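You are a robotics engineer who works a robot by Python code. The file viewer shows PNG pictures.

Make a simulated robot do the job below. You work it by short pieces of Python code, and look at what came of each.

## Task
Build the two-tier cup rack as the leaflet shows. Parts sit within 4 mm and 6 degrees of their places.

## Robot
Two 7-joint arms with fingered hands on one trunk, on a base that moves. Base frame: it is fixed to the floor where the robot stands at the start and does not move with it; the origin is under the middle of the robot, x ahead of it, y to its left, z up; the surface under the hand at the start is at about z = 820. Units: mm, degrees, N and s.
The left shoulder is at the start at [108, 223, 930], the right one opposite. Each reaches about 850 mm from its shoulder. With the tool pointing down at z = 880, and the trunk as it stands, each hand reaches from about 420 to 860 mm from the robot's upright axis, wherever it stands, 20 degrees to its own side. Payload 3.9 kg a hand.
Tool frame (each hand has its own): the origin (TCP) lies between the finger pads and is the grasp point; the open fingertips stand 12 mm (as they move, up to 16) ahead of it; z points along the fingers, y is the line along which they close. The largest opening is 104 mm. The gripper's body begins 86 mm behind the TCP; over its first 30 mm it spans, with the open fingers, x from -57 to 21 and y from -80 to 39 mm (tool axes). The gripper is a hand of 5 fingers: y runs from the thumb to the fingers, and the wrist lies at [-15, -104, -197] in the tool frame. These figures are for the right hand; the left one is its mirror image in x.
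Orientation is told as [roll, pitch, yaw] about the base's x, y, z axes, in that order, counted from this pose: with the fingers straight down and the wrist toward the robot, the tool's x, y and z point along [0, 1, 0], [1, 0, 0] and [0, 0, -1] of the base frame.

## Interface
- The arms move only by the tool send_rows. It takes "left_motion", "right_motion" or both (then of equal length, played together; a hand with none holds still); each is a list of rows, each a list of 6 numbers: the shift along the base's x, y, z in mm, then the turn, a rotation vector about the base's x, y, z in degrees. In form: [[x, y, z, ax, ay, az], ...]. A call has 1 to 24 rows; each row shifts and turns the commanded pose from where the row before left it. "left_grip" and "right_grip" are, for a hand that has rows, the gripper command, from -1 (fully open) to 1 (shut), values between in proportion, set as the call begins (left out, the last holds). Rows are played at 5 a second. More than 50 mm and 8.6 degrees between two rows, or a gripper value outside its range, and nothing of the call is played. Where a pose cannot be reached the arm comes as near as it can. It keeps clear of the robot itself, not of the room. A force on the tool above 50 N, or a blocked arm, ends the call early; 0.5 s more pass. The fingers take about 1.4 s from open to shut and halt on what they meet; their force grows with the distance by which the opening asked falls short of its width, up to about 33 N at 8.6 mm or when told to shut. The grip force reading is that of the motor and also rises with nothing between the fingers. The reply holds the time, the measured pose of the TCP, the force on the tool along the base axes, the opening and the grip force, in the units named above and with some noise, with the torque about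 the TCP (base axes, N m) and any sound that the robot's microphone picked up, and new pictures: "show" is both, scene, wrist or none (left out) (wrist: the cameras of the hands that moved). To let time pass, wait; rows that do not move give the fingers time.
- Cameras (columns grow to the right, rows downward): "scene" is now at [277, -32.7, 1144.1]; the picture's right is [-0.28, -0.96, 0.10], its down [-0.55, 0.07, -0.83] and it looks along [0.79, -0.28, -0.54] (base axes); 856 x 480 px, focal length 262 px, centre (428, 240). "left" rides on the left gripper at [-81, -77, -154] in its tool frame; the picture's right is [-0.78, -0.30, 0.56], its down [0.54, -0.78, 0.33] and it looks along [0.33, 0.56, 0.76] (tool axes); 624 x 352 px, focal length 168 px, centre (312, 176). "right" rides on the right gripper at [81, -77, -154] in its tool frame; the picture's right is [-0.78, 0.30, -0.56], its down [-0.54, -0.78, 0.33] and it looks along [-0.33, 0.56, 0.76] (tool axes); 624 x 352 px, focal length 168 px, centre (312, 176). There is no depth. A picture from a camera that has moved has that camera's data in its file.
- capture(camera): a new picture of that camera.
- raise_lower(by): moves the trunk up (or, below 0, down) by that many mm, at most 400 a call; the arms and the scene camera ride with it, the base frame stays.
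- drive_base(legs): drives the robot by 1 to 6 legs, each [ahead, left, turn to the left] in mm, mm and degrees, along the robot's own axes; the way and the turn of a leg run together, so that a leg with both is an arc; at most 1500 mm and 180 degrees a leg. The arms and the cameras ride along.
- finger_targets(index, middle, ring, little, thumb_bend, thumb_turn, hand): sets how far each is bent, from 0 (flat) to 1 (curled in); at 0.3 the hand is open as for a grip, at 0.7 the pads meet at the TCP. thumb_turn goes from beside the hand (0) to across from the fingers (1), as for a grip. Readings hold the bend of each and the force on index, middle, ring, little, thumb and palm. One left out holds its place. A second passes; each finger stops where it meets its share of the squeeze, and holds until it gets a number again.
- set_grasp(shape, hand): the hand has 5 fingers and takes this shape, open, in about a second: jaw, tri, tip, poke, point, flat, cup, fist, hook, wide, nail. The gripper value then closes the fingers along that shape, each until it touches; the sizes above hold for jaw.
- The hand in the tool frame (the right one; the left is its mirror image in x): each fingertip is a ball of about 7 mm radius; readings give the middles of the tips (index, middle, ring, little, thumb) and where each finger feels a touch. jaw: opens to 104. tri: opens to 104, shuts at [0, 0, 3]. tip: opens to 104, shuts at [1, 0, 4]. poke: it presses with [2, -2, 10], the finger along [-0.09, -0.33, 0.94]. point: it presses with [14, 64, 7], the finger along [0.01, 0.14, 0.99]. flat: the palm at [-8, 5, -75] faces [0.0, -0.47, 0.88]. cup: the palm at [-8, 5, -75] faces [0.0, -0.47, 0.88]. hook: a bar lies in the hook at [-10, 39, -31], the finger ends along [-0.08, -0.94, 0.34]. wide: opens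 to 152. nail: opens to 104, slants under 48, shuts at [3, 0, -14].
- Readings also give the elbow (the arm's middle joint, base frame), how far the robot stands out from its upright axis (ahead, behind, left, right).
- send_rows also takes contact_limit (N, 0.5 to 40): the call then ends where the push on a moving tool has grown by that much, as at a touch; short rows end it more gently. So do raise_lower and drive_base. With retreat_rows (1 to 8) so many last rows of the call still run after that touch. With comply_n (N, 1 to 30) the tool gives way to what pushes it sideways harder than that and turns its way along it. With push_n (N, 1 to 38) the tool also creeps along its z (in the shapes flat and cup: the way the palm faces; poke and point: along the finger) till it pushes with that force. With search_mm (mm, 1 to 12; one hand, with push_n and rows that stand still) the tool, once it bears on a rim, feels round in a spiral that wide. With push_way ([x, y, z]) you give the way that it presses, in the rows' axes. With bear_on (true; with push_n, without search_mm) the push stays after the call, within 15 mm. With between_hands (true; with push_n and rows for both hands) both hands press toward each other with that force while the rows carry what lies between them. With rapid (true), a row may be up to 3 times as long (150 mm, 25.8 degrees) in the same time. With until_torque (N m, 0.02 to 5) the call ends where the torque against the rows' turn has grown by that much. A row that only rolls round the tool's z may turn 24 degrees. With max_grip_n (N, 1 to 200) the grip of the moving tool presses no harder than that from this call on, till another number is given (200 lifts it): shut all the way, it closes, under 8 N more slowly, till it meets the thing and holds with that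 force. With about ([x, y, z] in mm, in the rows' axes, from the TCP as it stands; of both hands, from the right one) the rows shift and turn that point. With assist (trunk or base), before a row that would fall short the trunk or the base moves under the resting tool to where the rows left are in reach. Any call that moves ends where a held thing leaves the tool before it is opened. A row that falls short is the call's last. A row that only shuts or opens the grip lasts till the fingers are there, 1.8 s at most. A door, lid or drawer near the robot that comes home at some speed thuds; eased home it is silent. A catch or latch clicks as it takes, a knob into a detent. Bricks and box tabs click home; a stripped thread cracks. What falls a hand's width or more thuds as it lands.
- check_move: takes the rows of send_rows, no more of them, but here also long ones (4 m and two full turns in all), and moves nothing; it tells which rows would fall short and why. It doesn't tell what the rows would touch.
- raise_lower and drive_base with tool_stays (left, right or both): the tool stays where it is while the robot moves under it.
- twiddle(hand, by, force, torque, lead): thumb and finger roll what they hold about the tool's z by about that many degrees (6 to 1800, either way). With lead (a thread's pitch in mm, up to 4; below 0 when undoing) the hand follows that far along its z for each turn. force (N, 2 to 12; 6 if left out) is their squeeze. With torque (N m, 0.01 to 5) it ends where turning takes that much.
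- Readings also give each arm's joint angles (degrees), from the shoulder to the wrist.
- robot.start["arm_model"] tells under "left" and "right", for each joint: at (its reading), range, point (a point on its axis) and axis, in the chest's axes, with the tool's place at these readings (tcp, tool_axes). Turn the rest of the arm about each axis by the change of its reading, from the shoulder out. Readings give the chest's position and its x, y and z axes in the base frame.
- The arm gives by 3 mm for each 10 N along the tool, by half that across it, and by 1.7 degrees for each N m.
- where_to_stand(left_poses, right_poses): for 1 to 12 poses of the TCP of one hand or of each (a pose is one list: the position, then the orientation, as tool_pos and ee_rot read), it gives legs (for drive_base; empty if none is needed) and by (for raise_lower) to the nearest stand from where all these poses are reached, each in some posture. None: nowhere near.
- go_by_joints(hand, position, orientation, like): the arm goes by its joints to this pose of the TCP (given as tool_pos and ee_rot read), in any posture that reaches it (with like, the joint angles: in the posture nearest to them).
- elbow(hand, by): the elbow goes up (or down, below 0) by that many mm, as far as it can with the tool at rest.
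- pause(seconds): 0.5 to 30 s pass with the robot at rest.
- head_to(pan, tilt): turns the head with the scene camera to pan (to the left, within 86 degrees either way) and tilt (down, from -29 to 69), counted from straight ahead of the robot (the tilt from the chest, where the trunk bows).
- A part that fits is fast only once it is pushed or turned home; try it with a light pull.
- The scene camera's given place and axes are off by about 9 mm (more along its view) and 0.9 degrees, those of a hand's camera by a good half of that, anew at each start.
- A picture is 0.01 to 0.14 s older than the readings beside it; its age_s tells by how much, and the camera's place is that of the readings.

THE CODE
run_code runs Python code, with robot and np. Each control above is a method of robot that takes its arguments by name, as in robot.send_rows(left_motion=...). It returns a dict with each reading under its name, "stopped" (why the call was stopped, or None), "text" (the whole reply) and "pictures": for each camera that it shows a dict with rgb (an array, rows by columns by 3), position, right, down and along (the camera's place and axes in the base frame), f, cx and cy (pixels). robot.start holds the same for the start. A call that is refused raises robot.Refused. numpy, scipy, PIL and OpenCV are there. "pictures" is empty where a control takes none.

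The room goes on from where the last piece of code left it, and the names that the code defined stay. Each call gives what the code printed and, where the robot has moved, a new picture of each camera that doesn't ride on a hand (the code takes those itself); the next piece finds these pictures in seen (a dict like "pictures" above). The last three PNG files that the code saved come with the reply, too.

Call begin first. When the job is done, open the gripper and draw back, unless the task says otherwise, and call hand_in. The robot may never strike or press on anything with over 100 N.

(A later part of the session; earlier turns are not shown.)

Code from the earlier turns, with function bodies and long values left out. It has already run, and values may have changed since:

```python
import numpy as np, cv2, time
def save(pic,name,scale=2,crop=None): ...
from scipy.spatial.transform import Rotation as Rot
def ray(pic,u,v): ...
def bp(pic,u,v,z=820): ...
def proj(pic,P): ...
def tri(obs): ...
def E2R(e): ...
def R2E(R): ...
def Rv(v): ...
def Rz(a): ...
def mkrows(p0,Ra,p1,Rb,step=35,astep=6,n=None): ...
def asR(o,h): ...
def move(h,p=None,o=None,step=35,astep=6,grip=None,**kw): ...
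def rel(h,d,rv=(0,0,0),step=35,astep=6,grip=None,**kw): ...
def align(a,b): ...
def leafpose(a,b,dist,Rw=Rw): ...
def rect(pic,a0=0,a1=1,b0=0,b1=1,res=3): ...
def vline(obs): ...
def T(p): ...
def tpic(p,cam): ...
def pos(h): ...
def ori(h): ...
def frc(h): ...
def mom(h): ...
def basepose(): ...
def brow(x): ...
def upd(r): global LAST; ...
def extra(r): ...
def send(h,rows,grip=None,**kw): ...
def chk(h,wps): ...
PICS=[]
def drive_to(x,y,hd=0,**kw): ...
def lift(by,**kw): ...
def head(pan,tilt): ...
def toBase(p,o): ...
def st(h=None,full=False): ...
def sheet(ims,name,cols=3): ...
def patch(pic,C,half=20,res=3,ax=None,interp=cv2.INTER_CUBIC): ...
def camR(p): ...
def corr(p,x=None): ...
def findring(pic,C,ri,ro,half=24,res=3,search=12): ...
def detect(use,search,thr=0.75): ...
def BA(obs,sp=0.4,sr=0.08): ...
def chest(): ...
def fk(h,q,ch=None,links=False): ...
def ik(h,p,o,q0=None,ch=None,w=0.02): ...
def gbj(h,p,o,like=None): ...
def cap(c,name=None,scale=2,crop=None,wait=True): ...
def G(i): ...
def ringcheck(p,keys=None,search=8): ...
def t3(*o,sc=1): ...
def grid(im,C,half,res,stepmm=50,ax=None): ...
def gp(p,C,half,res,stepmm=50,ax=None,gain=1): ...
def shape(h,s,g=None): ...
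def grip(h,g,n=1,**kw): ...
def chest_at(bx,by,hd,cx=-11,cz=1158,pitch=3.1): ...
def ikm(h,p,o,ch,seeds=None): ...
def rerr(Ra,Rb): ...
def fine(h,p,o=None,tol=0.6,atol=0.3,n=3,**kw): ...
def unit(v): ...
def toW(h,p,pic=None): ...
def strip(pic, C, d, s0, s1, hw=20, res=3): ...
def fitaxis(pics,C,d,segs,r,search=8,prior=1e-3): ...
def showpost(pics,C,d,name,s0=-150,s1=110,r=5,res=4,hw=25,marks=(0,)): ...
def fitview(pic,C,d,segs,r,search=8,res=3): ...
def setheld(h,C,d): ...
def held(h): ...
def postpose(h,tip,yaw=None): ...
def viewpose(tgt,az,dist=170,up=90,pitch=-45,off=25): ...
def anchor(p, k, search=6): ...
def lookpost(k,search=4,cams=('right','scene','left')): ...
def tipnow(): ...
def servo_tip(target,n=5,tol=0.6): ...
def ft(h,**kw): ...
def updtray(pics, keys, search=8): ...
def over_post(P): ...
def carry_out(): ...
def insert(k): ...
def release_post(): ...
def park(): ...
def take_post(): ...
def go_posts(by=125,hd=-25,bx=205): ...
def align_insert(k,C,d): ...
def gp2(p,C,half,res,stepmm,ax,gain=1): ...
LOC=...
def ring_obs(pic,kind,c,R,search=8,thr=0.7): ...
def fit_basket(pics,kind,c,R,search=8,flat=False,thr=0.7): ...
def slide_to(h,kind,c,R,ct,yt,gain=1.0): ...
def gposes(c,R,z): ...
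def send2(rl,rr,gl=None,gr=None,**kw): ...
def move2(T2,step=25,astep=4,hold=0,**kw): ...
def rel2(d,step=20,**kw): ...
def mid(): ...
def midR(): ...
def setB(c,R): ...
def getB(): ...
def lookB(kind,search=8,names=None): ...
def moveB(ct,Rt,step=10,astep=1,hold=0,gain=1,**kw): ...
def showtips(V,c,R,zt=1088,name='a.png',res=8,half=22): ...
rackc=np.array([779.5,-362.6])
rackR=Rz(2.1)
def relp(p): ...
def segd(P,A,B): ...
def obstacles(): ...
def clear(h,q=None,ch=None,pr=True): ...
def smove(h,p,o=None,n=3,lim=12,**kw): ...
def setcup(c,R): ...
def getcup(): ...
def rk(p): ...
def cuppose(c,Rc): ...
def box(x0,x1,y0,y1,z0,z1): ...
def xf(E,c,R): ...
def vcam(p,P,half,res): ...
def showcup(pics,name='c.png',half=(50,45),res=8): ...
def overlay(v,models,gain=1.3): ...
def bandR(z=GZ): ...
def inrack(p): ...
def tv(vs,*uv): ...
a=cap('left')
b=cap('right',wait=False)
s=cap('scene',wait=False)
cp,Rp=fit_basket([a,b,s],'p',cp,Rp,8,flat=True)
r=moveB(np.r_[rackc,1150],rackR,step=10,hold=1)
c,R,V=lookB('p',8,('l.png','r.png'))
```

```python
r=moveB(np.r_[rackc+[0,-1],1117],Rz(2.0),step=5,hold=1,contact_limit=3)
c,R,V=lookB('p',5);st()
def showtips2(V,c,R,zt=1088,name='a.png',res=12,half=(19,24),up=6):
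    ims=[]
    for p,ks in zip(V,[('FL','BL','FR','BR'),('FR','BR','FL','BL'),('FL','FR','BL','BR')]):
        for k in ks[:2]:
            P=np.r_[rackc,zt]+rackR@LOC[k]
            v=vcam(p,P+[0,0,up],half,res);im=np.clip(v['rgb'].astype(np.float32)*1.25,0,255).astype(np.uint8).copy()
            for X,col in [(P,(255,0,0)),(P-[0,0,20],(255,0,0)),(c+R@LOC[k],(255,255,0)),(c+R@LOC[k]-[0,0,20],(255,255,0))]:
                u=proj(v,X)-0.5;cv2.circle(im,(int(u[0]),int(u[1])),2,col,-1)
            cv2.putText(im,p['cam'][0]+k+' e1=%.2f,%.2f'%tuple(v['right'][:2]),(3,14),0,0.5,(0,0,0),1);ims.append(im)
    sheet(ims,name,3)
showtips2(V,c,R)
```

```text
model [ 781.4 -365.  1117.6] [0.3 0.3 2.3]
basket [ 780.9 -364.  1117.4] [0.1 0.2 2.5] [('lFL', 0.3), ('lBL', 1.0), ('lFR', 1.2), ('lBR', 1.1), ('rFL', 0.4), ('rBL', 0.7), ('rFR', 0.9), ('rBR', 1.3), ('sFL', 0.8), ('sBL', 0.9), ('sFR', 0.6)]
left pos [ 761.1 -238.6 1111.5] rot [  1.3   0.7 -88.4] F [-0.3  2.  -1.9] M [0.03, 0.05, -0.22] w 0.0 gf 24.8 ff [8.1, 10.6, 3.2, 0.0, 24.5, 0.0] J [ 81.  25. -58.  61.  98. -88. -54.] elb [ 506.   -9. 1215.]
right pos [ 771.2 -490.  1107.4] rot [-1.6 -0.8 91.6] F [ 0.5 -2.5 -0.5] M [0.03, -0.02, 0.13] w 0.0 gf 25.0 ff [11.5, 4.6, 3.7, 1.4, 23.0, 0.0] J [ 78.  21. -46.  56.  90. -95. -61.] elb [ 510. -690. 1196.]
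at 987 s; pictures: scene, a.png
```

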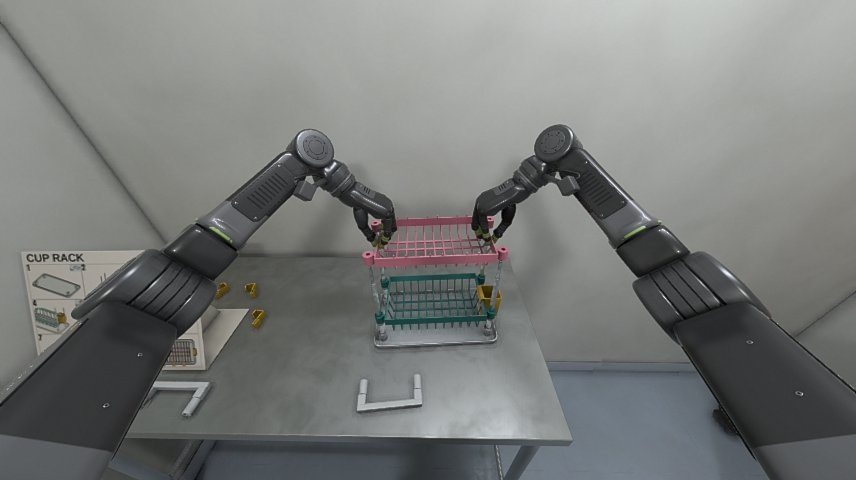

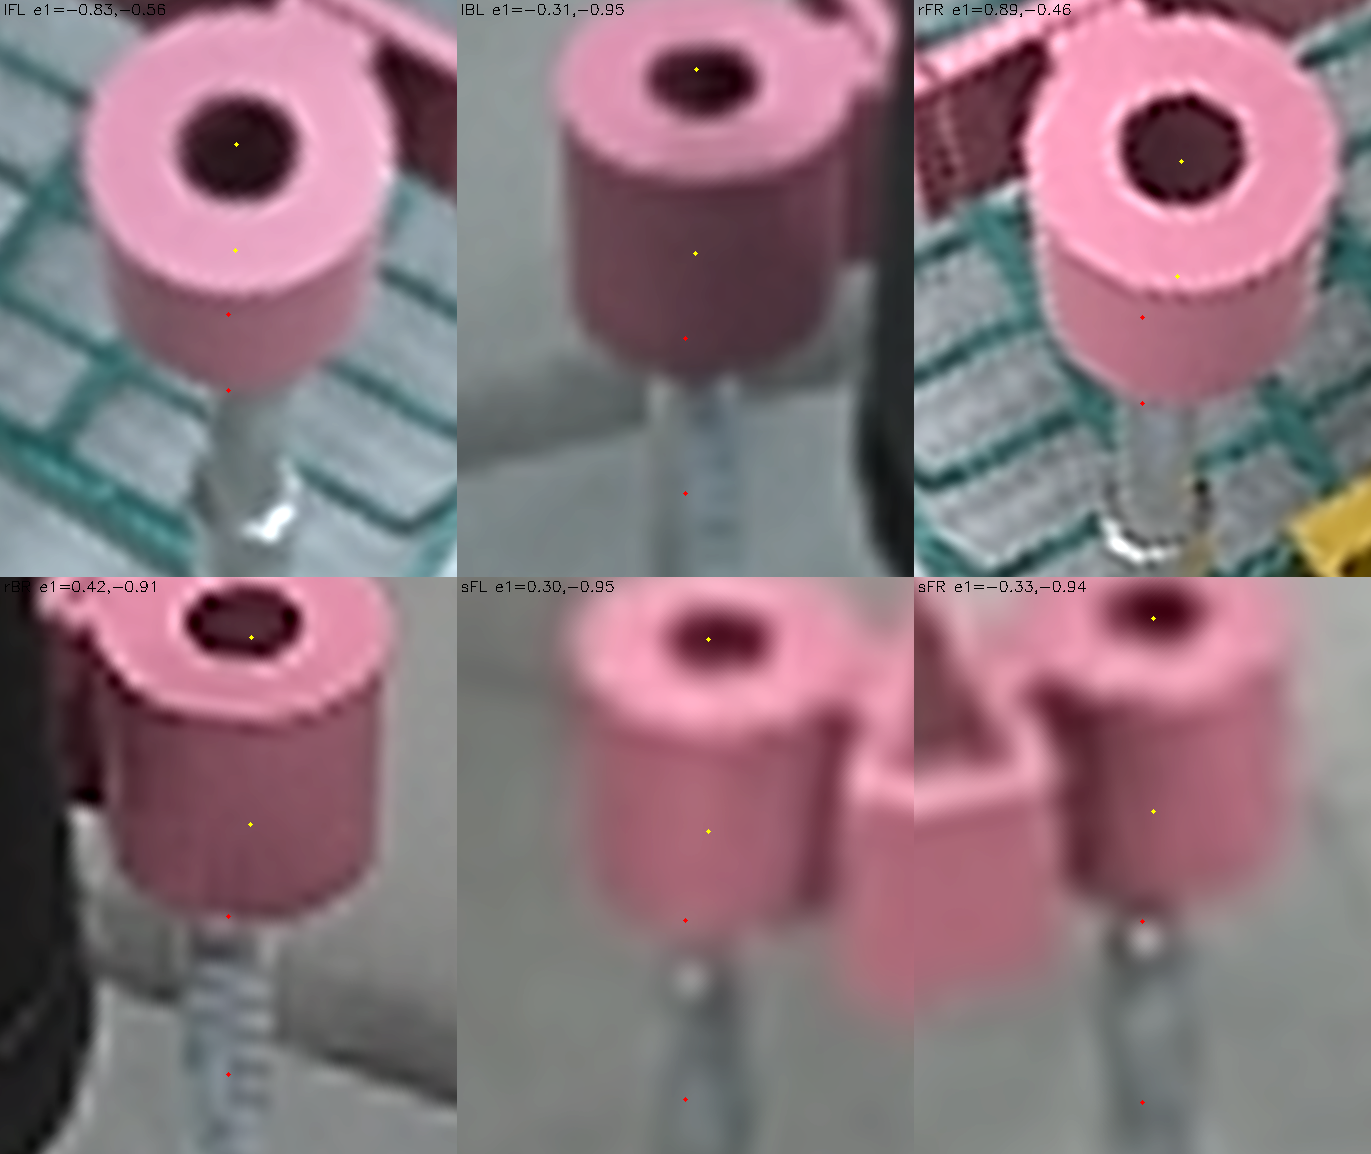

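```python
c0,R0=getB();tgt=c0+[-1.6,1.1,0];print(tgt)
for z in [1112,1108]:
    r=moveB(np.r_[tgt[:2],z],Rz(2.5),step=2,hold=1,contact_limit=3,gain=0.9)
    c,R=getB();print(c,Rot.from_matrix(R).as_euler('xyz',degrees=True),frc('left'),frc('right'))
    if r['stopped']:break
c,R,V=lookB('p',5);showtips2(V,c,R,up=0)
```

```text
[ 779.3 -362.9 1117.4]
[ 779.3 -361.6 1112.5] [-0.7  0.2  2.6] [-1.   1.8 -0.5] [-0.6 -3.  -0.7]
[ 778.2 -363.7 1108.2] [0.1 0.2 2.3] [-0.2  3.4  0.2] [ 0.4 -2.9 -0.8]
model [ 778.2 -363.8 1108.2] [0.1 0.2 2.2]
basket [ 778.7 -364.1 1108.2] [0.5 0.5 2.3] [('lFL', 0.4), ('lBL', 0.7), ('lFR', 0.6), ('lBR', 0.6), ('rFL', 0.4), ('rBL', 0.4), ('rFR', 0.9), ('rBR', 0.9), ('sFL', 0.5), ('sBL', 0.7), ('sFR', 0.5)]
at 990 s; pictures: scene, a.png
```

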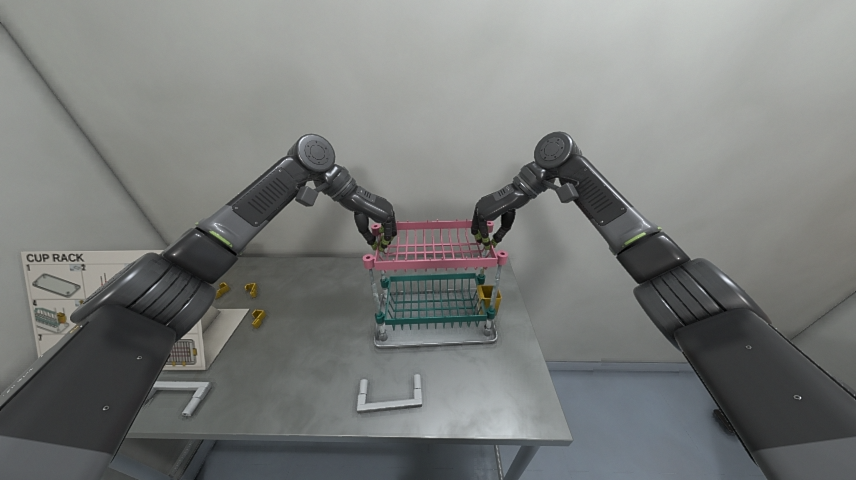

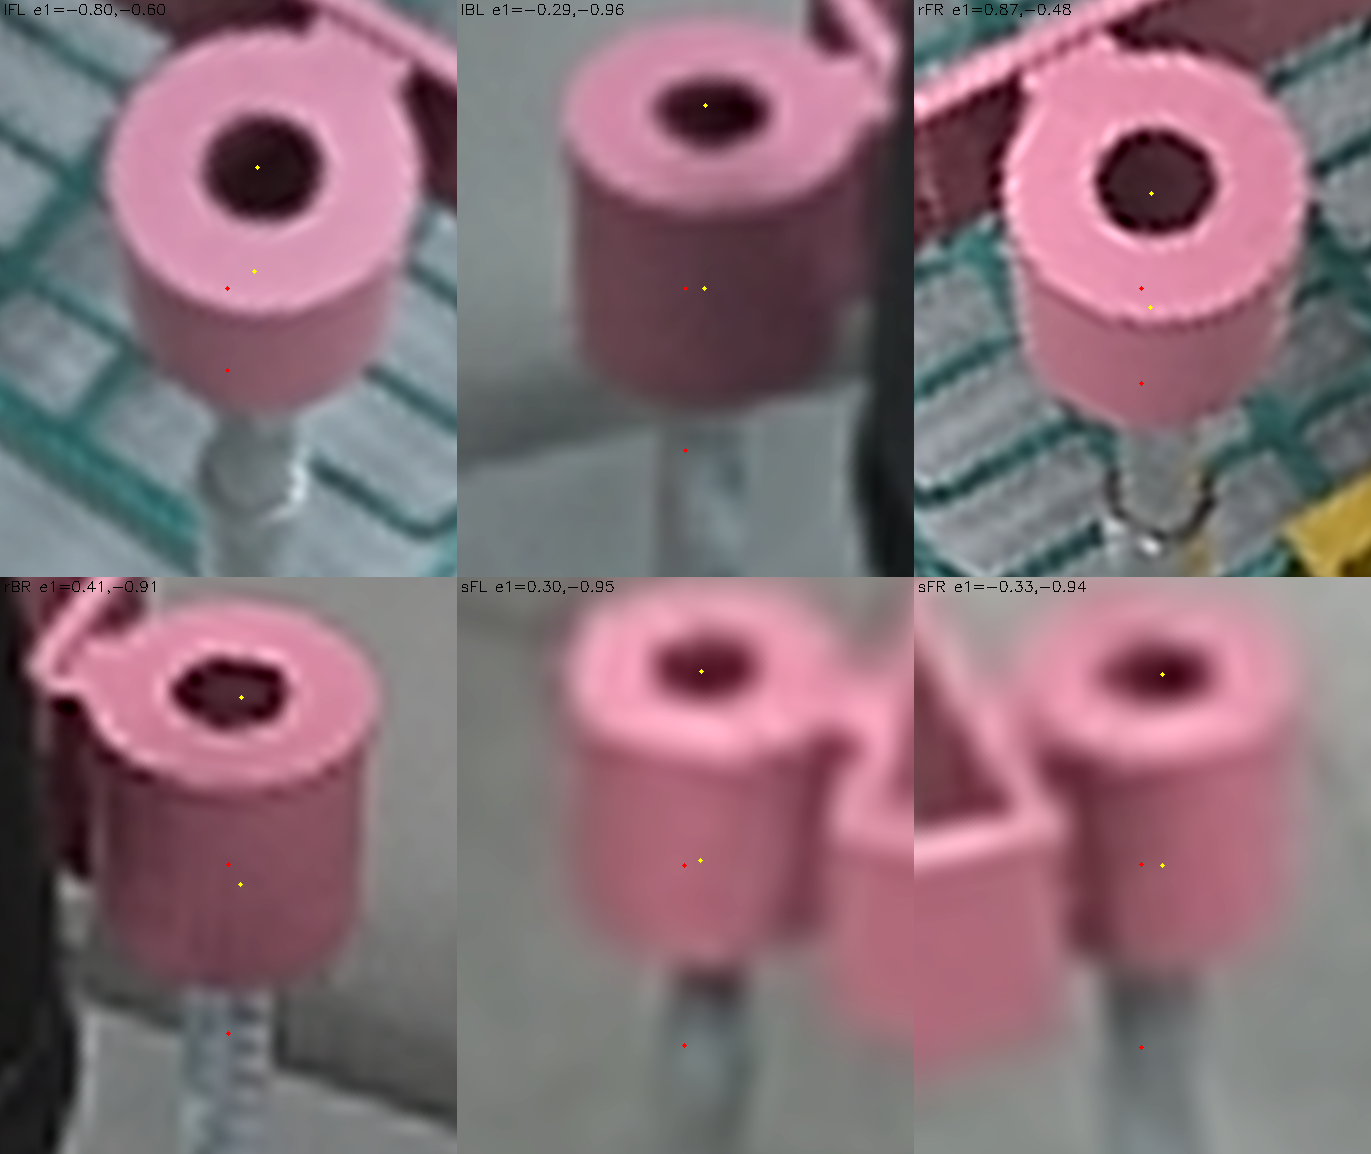

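```python
tgt=getB()[0]+[0.2,0.3,0]
for z in [1100,1085]:
    r=moveB(np.r_[tgt[:2],z],Rz(2.3),step=2,contact_limit=3,gain=1)
    c,R=getB();print(c,Rot.from_matrix(R).as_euler('xyz',degrees=True),frc('left'),frc('right'))
    if r['stopped']:break
c,R,V=lookB('p',5);showtips2(V,c,R,up=-5)
```

```text
[ 779.3 -364.1 1099.7] [0.3 0.5 2.6] [-0.4  1.1  0.2] [-0.4 -2.5 -0.9]
[ 779.3 -364.4 1084. ] [-0.5  0.5  1.8] [-0.8  2.9 -1.2] [ 1.3 -2.7  0. ]
model [ 779.5 -364.2 1083.8] [-0.5  0.5  1.8]
basket [ 779.9 -363.2 1082.7] [-0.1 -0.4  2.1] [('lBL', 0.2), ('lFR', 0.4), ('lBR', 0.0), ('rFL', 0.2), ('rBL', 0.4), ('rFR', 0.7), ('sFL', 0.7)]
at 994 s; pictures: scene, a.png
```

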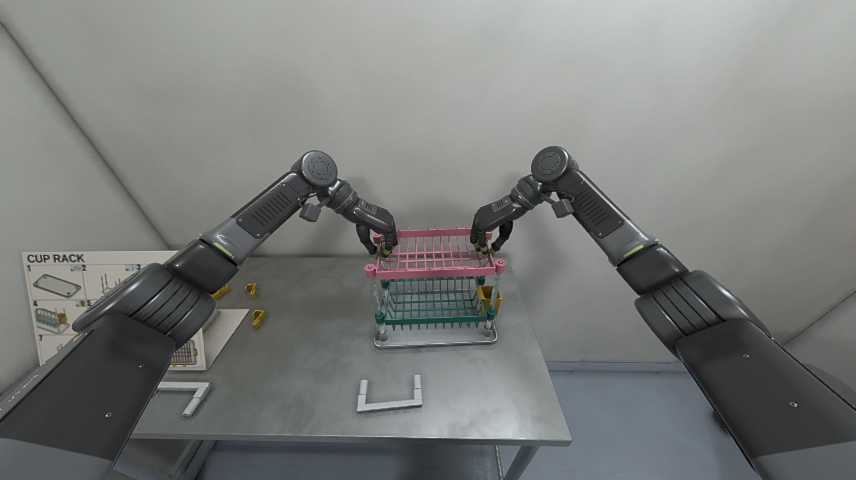

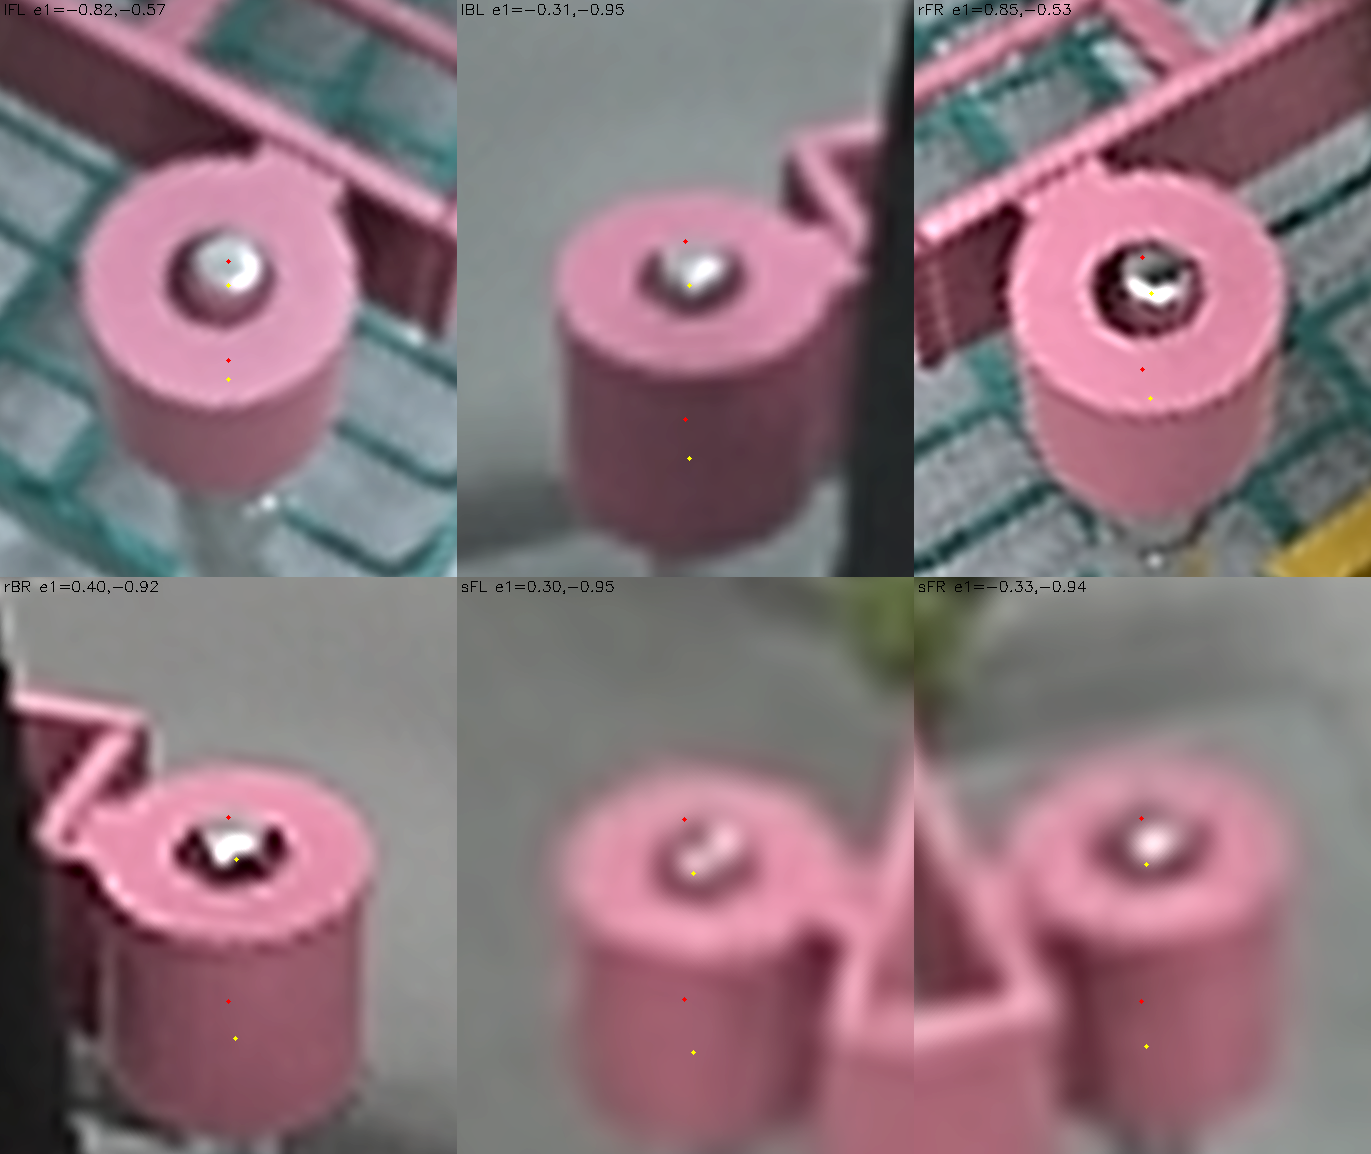

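```python
tgt=getB()[0]
for z in [1065,1050]:
    r=moveB(np.r_[tgt[:2],z],Rz(2.1),step=2,contact_limit=3,gain=1)
    c,R=getB();print(c,Rot.from_matrix(R).as_euler('xyz',degrees=True),frc('left'),frc('right'))
    if r['stopped']:break
V=[cap('left'),cap('right',wait=False),cap('scene',wait=False)];c,R=getB();showtips2(V,c,R,up=-35,half=(19,34),res=10);st()
```

```text
[ 779.6 -362.7 1066. ] [ 0.5 -0.4  2.3] [-1.2  2.1 -0.4] [ 1.3 -3.4  0.7]
  >> stopped in row 7 (left hand): the force on the tool changed by as much as was asked; the commanded pose now lies on the row's line, as far along as the tool got
STOP stopped in row 7 (left hand): the force on the tool changed by as much as was asked; the commanded pose now lies on the row's line, as far along as the tool got
[ 780.6 -362.3 1057.3] [ 0.  -0.4  2.2] [-0.1  1.2  0.5] [-0.3 -2.2 -0.2]
left pos [ 761.1 -237.9 1050.8] rot [  2.    0.6 -88.9] F [0.4 1.4 0.9] M [0.0, 0.02, -0.12] w 0.0 gf 24.7 ff [8.3, 10.7, 3.2, 0.0, 24.2, 0.0] J [ 75.  26. -59.  62.  96. -83. -58.] elb [ 499.   -6. 1184.]
right pos [ 768.6 -488.4 1050.1] rot [-2.2 -0.3 90.9] F [-0.6 -2.3 -0.7] M [0.03, 0.02, 0.15] w 0.0 gf 25.1 ff [12.9, 4.8, 4.5, 0.1, 24.4, 0.1] J [ 71.  22. -46.  59.  88. -90. -63.] elb [ 500. -695. 1165.]
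at 999 s; pictures: scene, a.png
```

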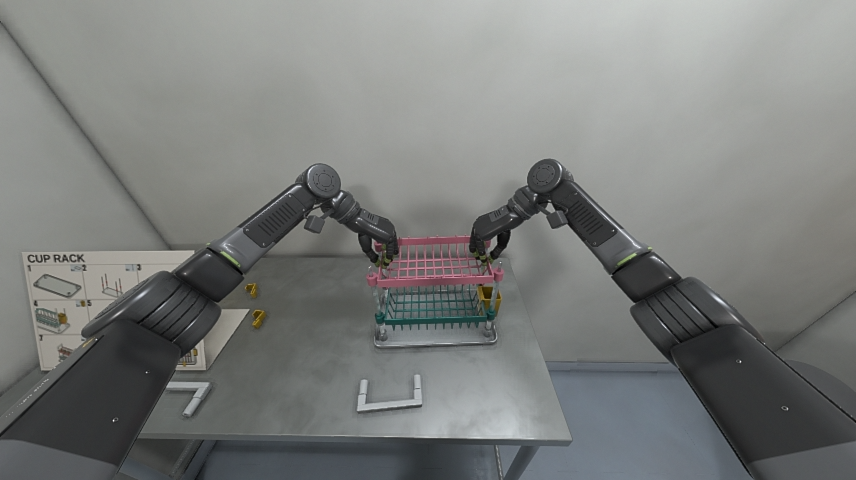

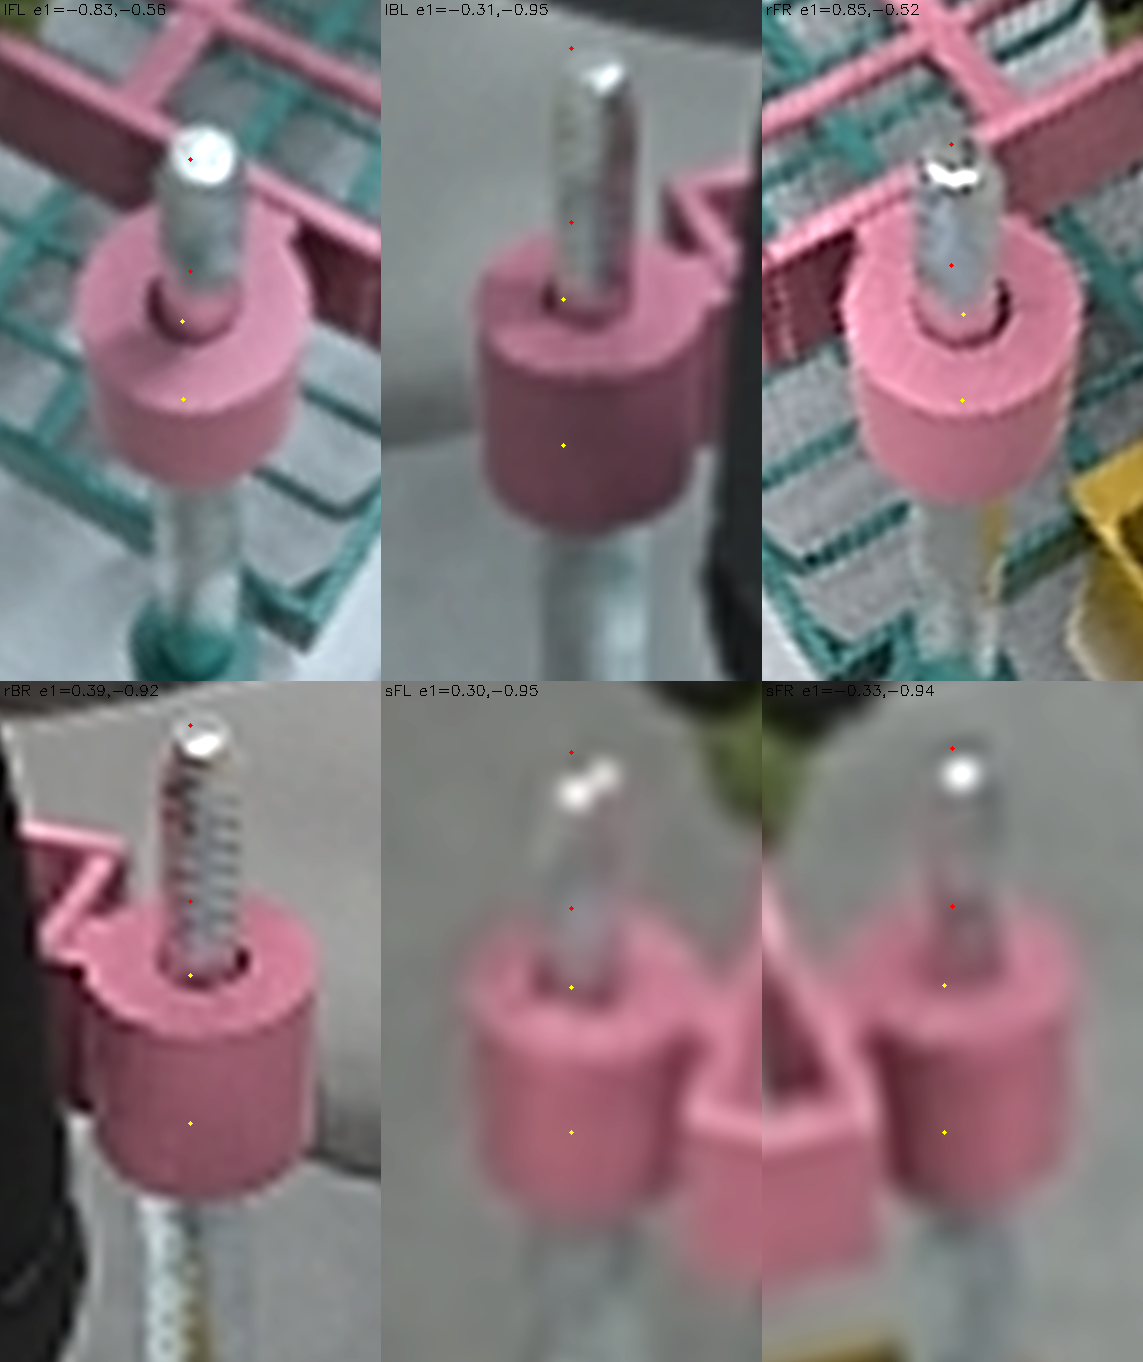

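```python
r=rel('right',[0,0,-4],step=1,contact_limit=3);print(pos('right'))
r=rel('left',[0,0,-4],step=1,contact_limit=3);print(pos('left'))
z=[[0]*6]*6
send2(z,z,0.4,0.4);st()
r=rel2([0,0,25],step=5,contact_limit=3)
V=[cap('left'),cap('right',wait=False),cap('scene',wait=False)];c,R=np.r_[rackc,1057],rackR;showtips2(V,c,R,up=-35,half=(19,34),res=10)
r=rel2([0,0,60],step=10,contact_limit=3);st()
V2=[cap('left','l.png'),cap('right','r.png',wait=False),cap('scene',wait=False)]
```

```text
>> stopped in row 4 (right hand): the force on the tool changed by as much as was asked; the commanded pose now lies on the row's line, as far along as the tool got
STOP stopped in row 4 (right hand): the force on the tool changed by as much as was asked; the commanded pose now lies on the row's line, as far along as the tool got
[ 768.6 -489.2 1049.6]
  >> stopped in row 3 (left hand): the force on the tool changed by as much as was asked; the commanded pose now lies on the row's line, as far along as the tool got
STOP stopped in row 3 (left hand): the force on the tool changed by as much as was asked; the commanded pose now lies on the row's line, as far along as the tool got
[ 759.5 -238.1 1051.6]
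left pos [ 761.8 -238.5 1051.5] rot [  1.9   0.6 -89. ] F [-0.9  0.3 -0.3] M [0.0, 0.0, -0.02] w 30.5 gf 0.2 ff [0.1, 0.1, 0.0, 0.1, 0.1, 0.0] J [ 75.  26. -59.  62.  96. -83. -58.] elb [ 502.  -10. 1186.]
right pos [ 768.7 -488.8 1049.8] rot [-2.3 -0.5 91. ] F [ 0.1 -0.1 -0.2] M [0.02, -0.02, 0.01] w 30.8 gf 0.0 ff [0.1, 0.0, 0.1, 0.0, 0.0, 0.0] J [ 71.  22. -46.  59.  88. -90. -63.] elb [ 502. -692. 1160.]
left pos [ 760.6 -237.6 1136.5] rot [  1.9   0.6 -89. ] F [-0.1 -0.   0.1] M [-0.01, -0.01, -0.02] w 30.5 gf 0.0 ff [0.1, 0.0, 0.0, 0.0, 0.0, 0.1] J [ 83.  25. -56.  60.  98. -91. -54.] elb [ 509.  -16. 1228.]
right pos [ 768.5 -489.6 1133.8] rot [-2.2 -0.5 90.9] F [ 0.5 -0.3  0.4] M [0.03, -0.02, 0.0] w 30.8 gf 0.1 ff [0.0, 0.1, 0.0, 0.1, 0.0, 0.0] J [ 79.  21. -44.  56.  89. -97. -59.] elb [ 514. -687. 1209.]
at 1010 s; pictures: scene, a.png, l.png, r.png
```

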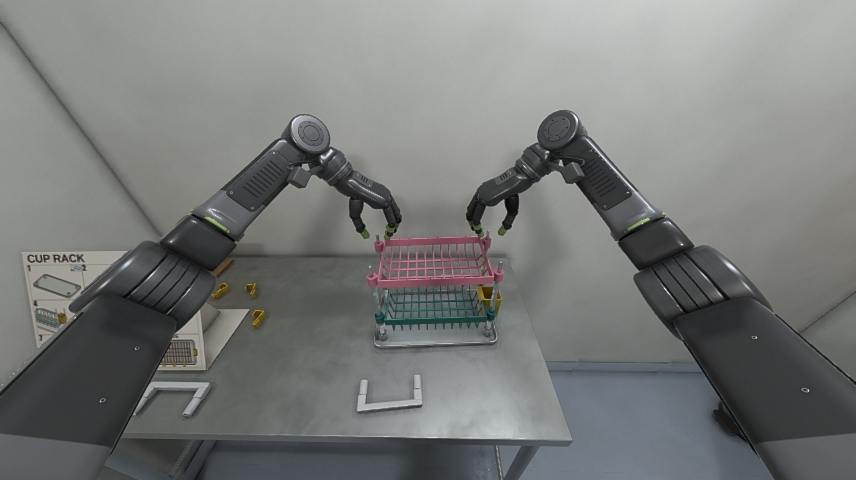

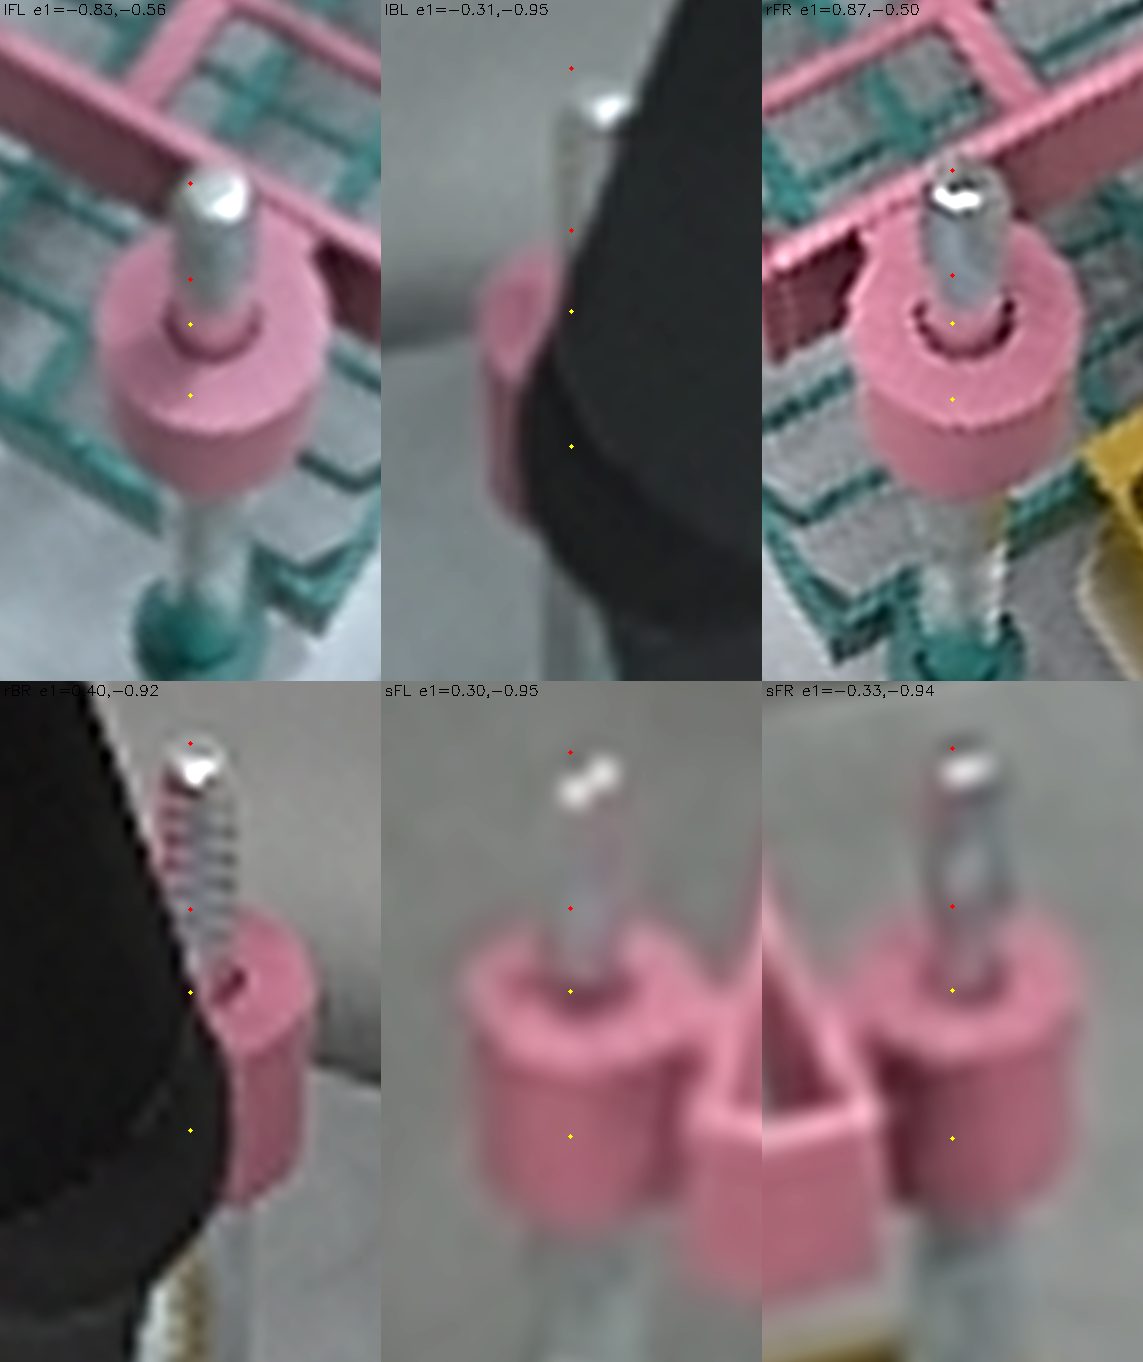

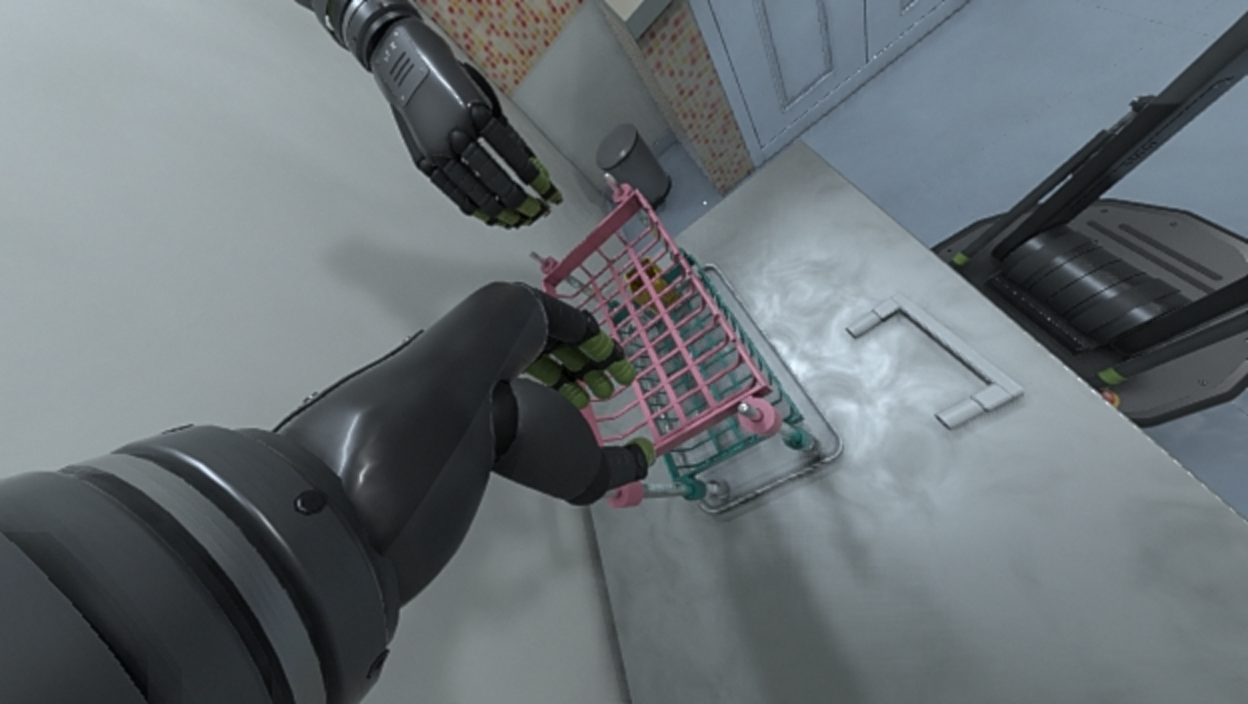

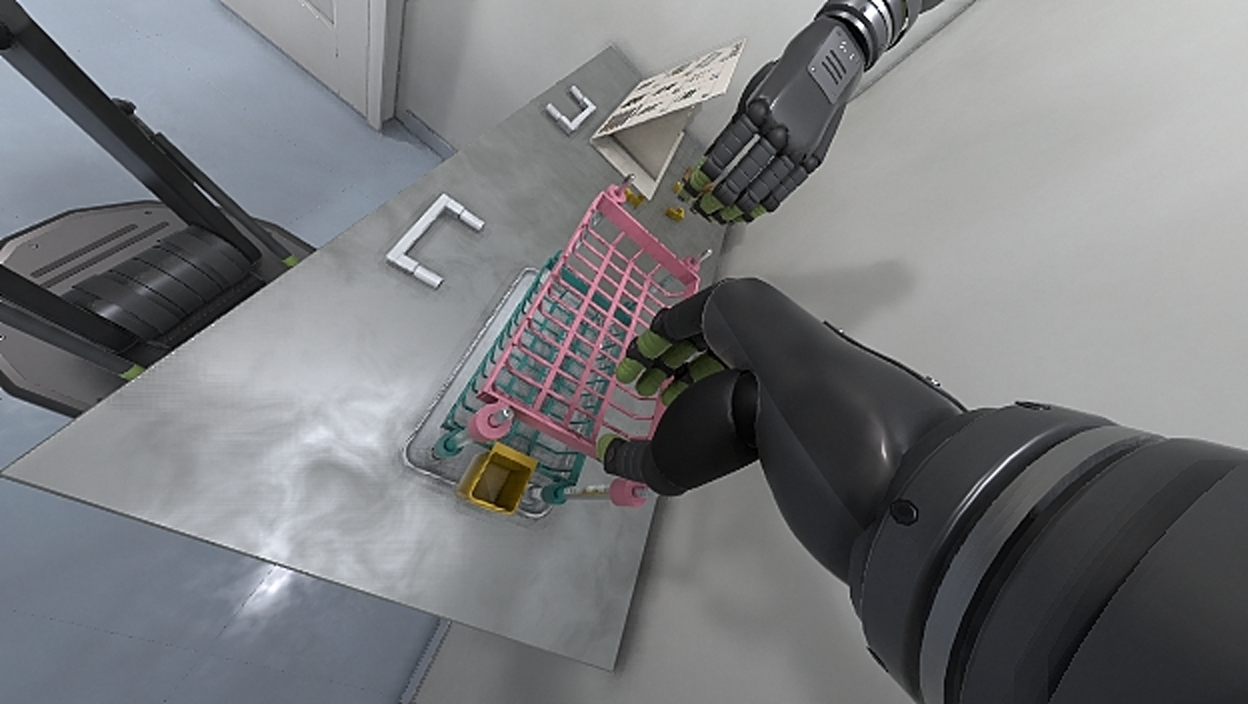

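```python
ex=np.array([0,-1,0.]);ey=-unit(np.array([153,0,262.]))
def leafpt(y,t): return np.array([625+153*t,y,823+262*t])
ims=[]
for (y,t) in [(277,0.45),(555,0.16),(415,0.16),(277,0.16)]:
    P=leafpt(y,t);cands=[]
    for i in range(len(PICS)):
        p=PICS[i];d=P-p['position'];z=d@p['along']
        if z<20: continue
        u=proj(p,P)
        if not(40<u[0]<2*p['cx']-40 and 30<u[1]<2*p['cy']-30): continue
        n=unit(np.cross(ex,ey));cs=abs(unit(d)@n)
        if d[0]<0: continue
        cands.append((p['f']/z*np.sqrt(cs)*(np.linalg.norm(d)/z)**0.5,i,p['cam']))
    cands.sort(reverse=True);print([(round(a,2),b,c) for a,b,c in cands[:6]])
    for a_,i,_ in cands[:2]:
        ims.append(np.clip(patch(G(i),P,(75,52),5,(ex,ey)).astype(np.float32)*1.15,0,255).astype(np.uint8))
sheet(ims[:4],'a.png',2);sheet(ims[4:],'b.png',2)
```

```text
[(np.float64(2.23), 5, 'left'), (np.float64(1.49), 2, 'left'), (np.float64(0.99), 4, 'left'), (np.float64(0.63), 1, 'left'), (np.float64(0.62), 224, 'left'), (np.float64(0.61), 36, 'scene')]
[(np.float64(1.03), 8, 'left'), (np.float64(0.9), 9, 'left'), (np.float64(0.58), 11, 'scene'), (np.float64(0.55), 3, 'left'), (np.float64(0.54), 5, 'left'), (np.float64(0.49), 52, 'scene')]
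[(np.float64(1.11), 3, 'left'), (np.float64(1.11), 5, 'left'), (np.float64(0.88), 2, 'left'), (np.float64(0.68), 36, 'scene'), (np.float64(0.65), 4, 'left'), (np.float64(0.57), 11, 'scene')]
[(np.float64(1.43), 4, 'left'), (np.float64(0.76), 14, 'scene'), (np.float64(0.62), 1, 'left'), (np.float64(0.58), 36, 'scene'), (np.float64(0.57), 11, 'scene'), (np.float64(0.51), 224, 'left')]
at 1010 s; pictures: a.png, b.png
```

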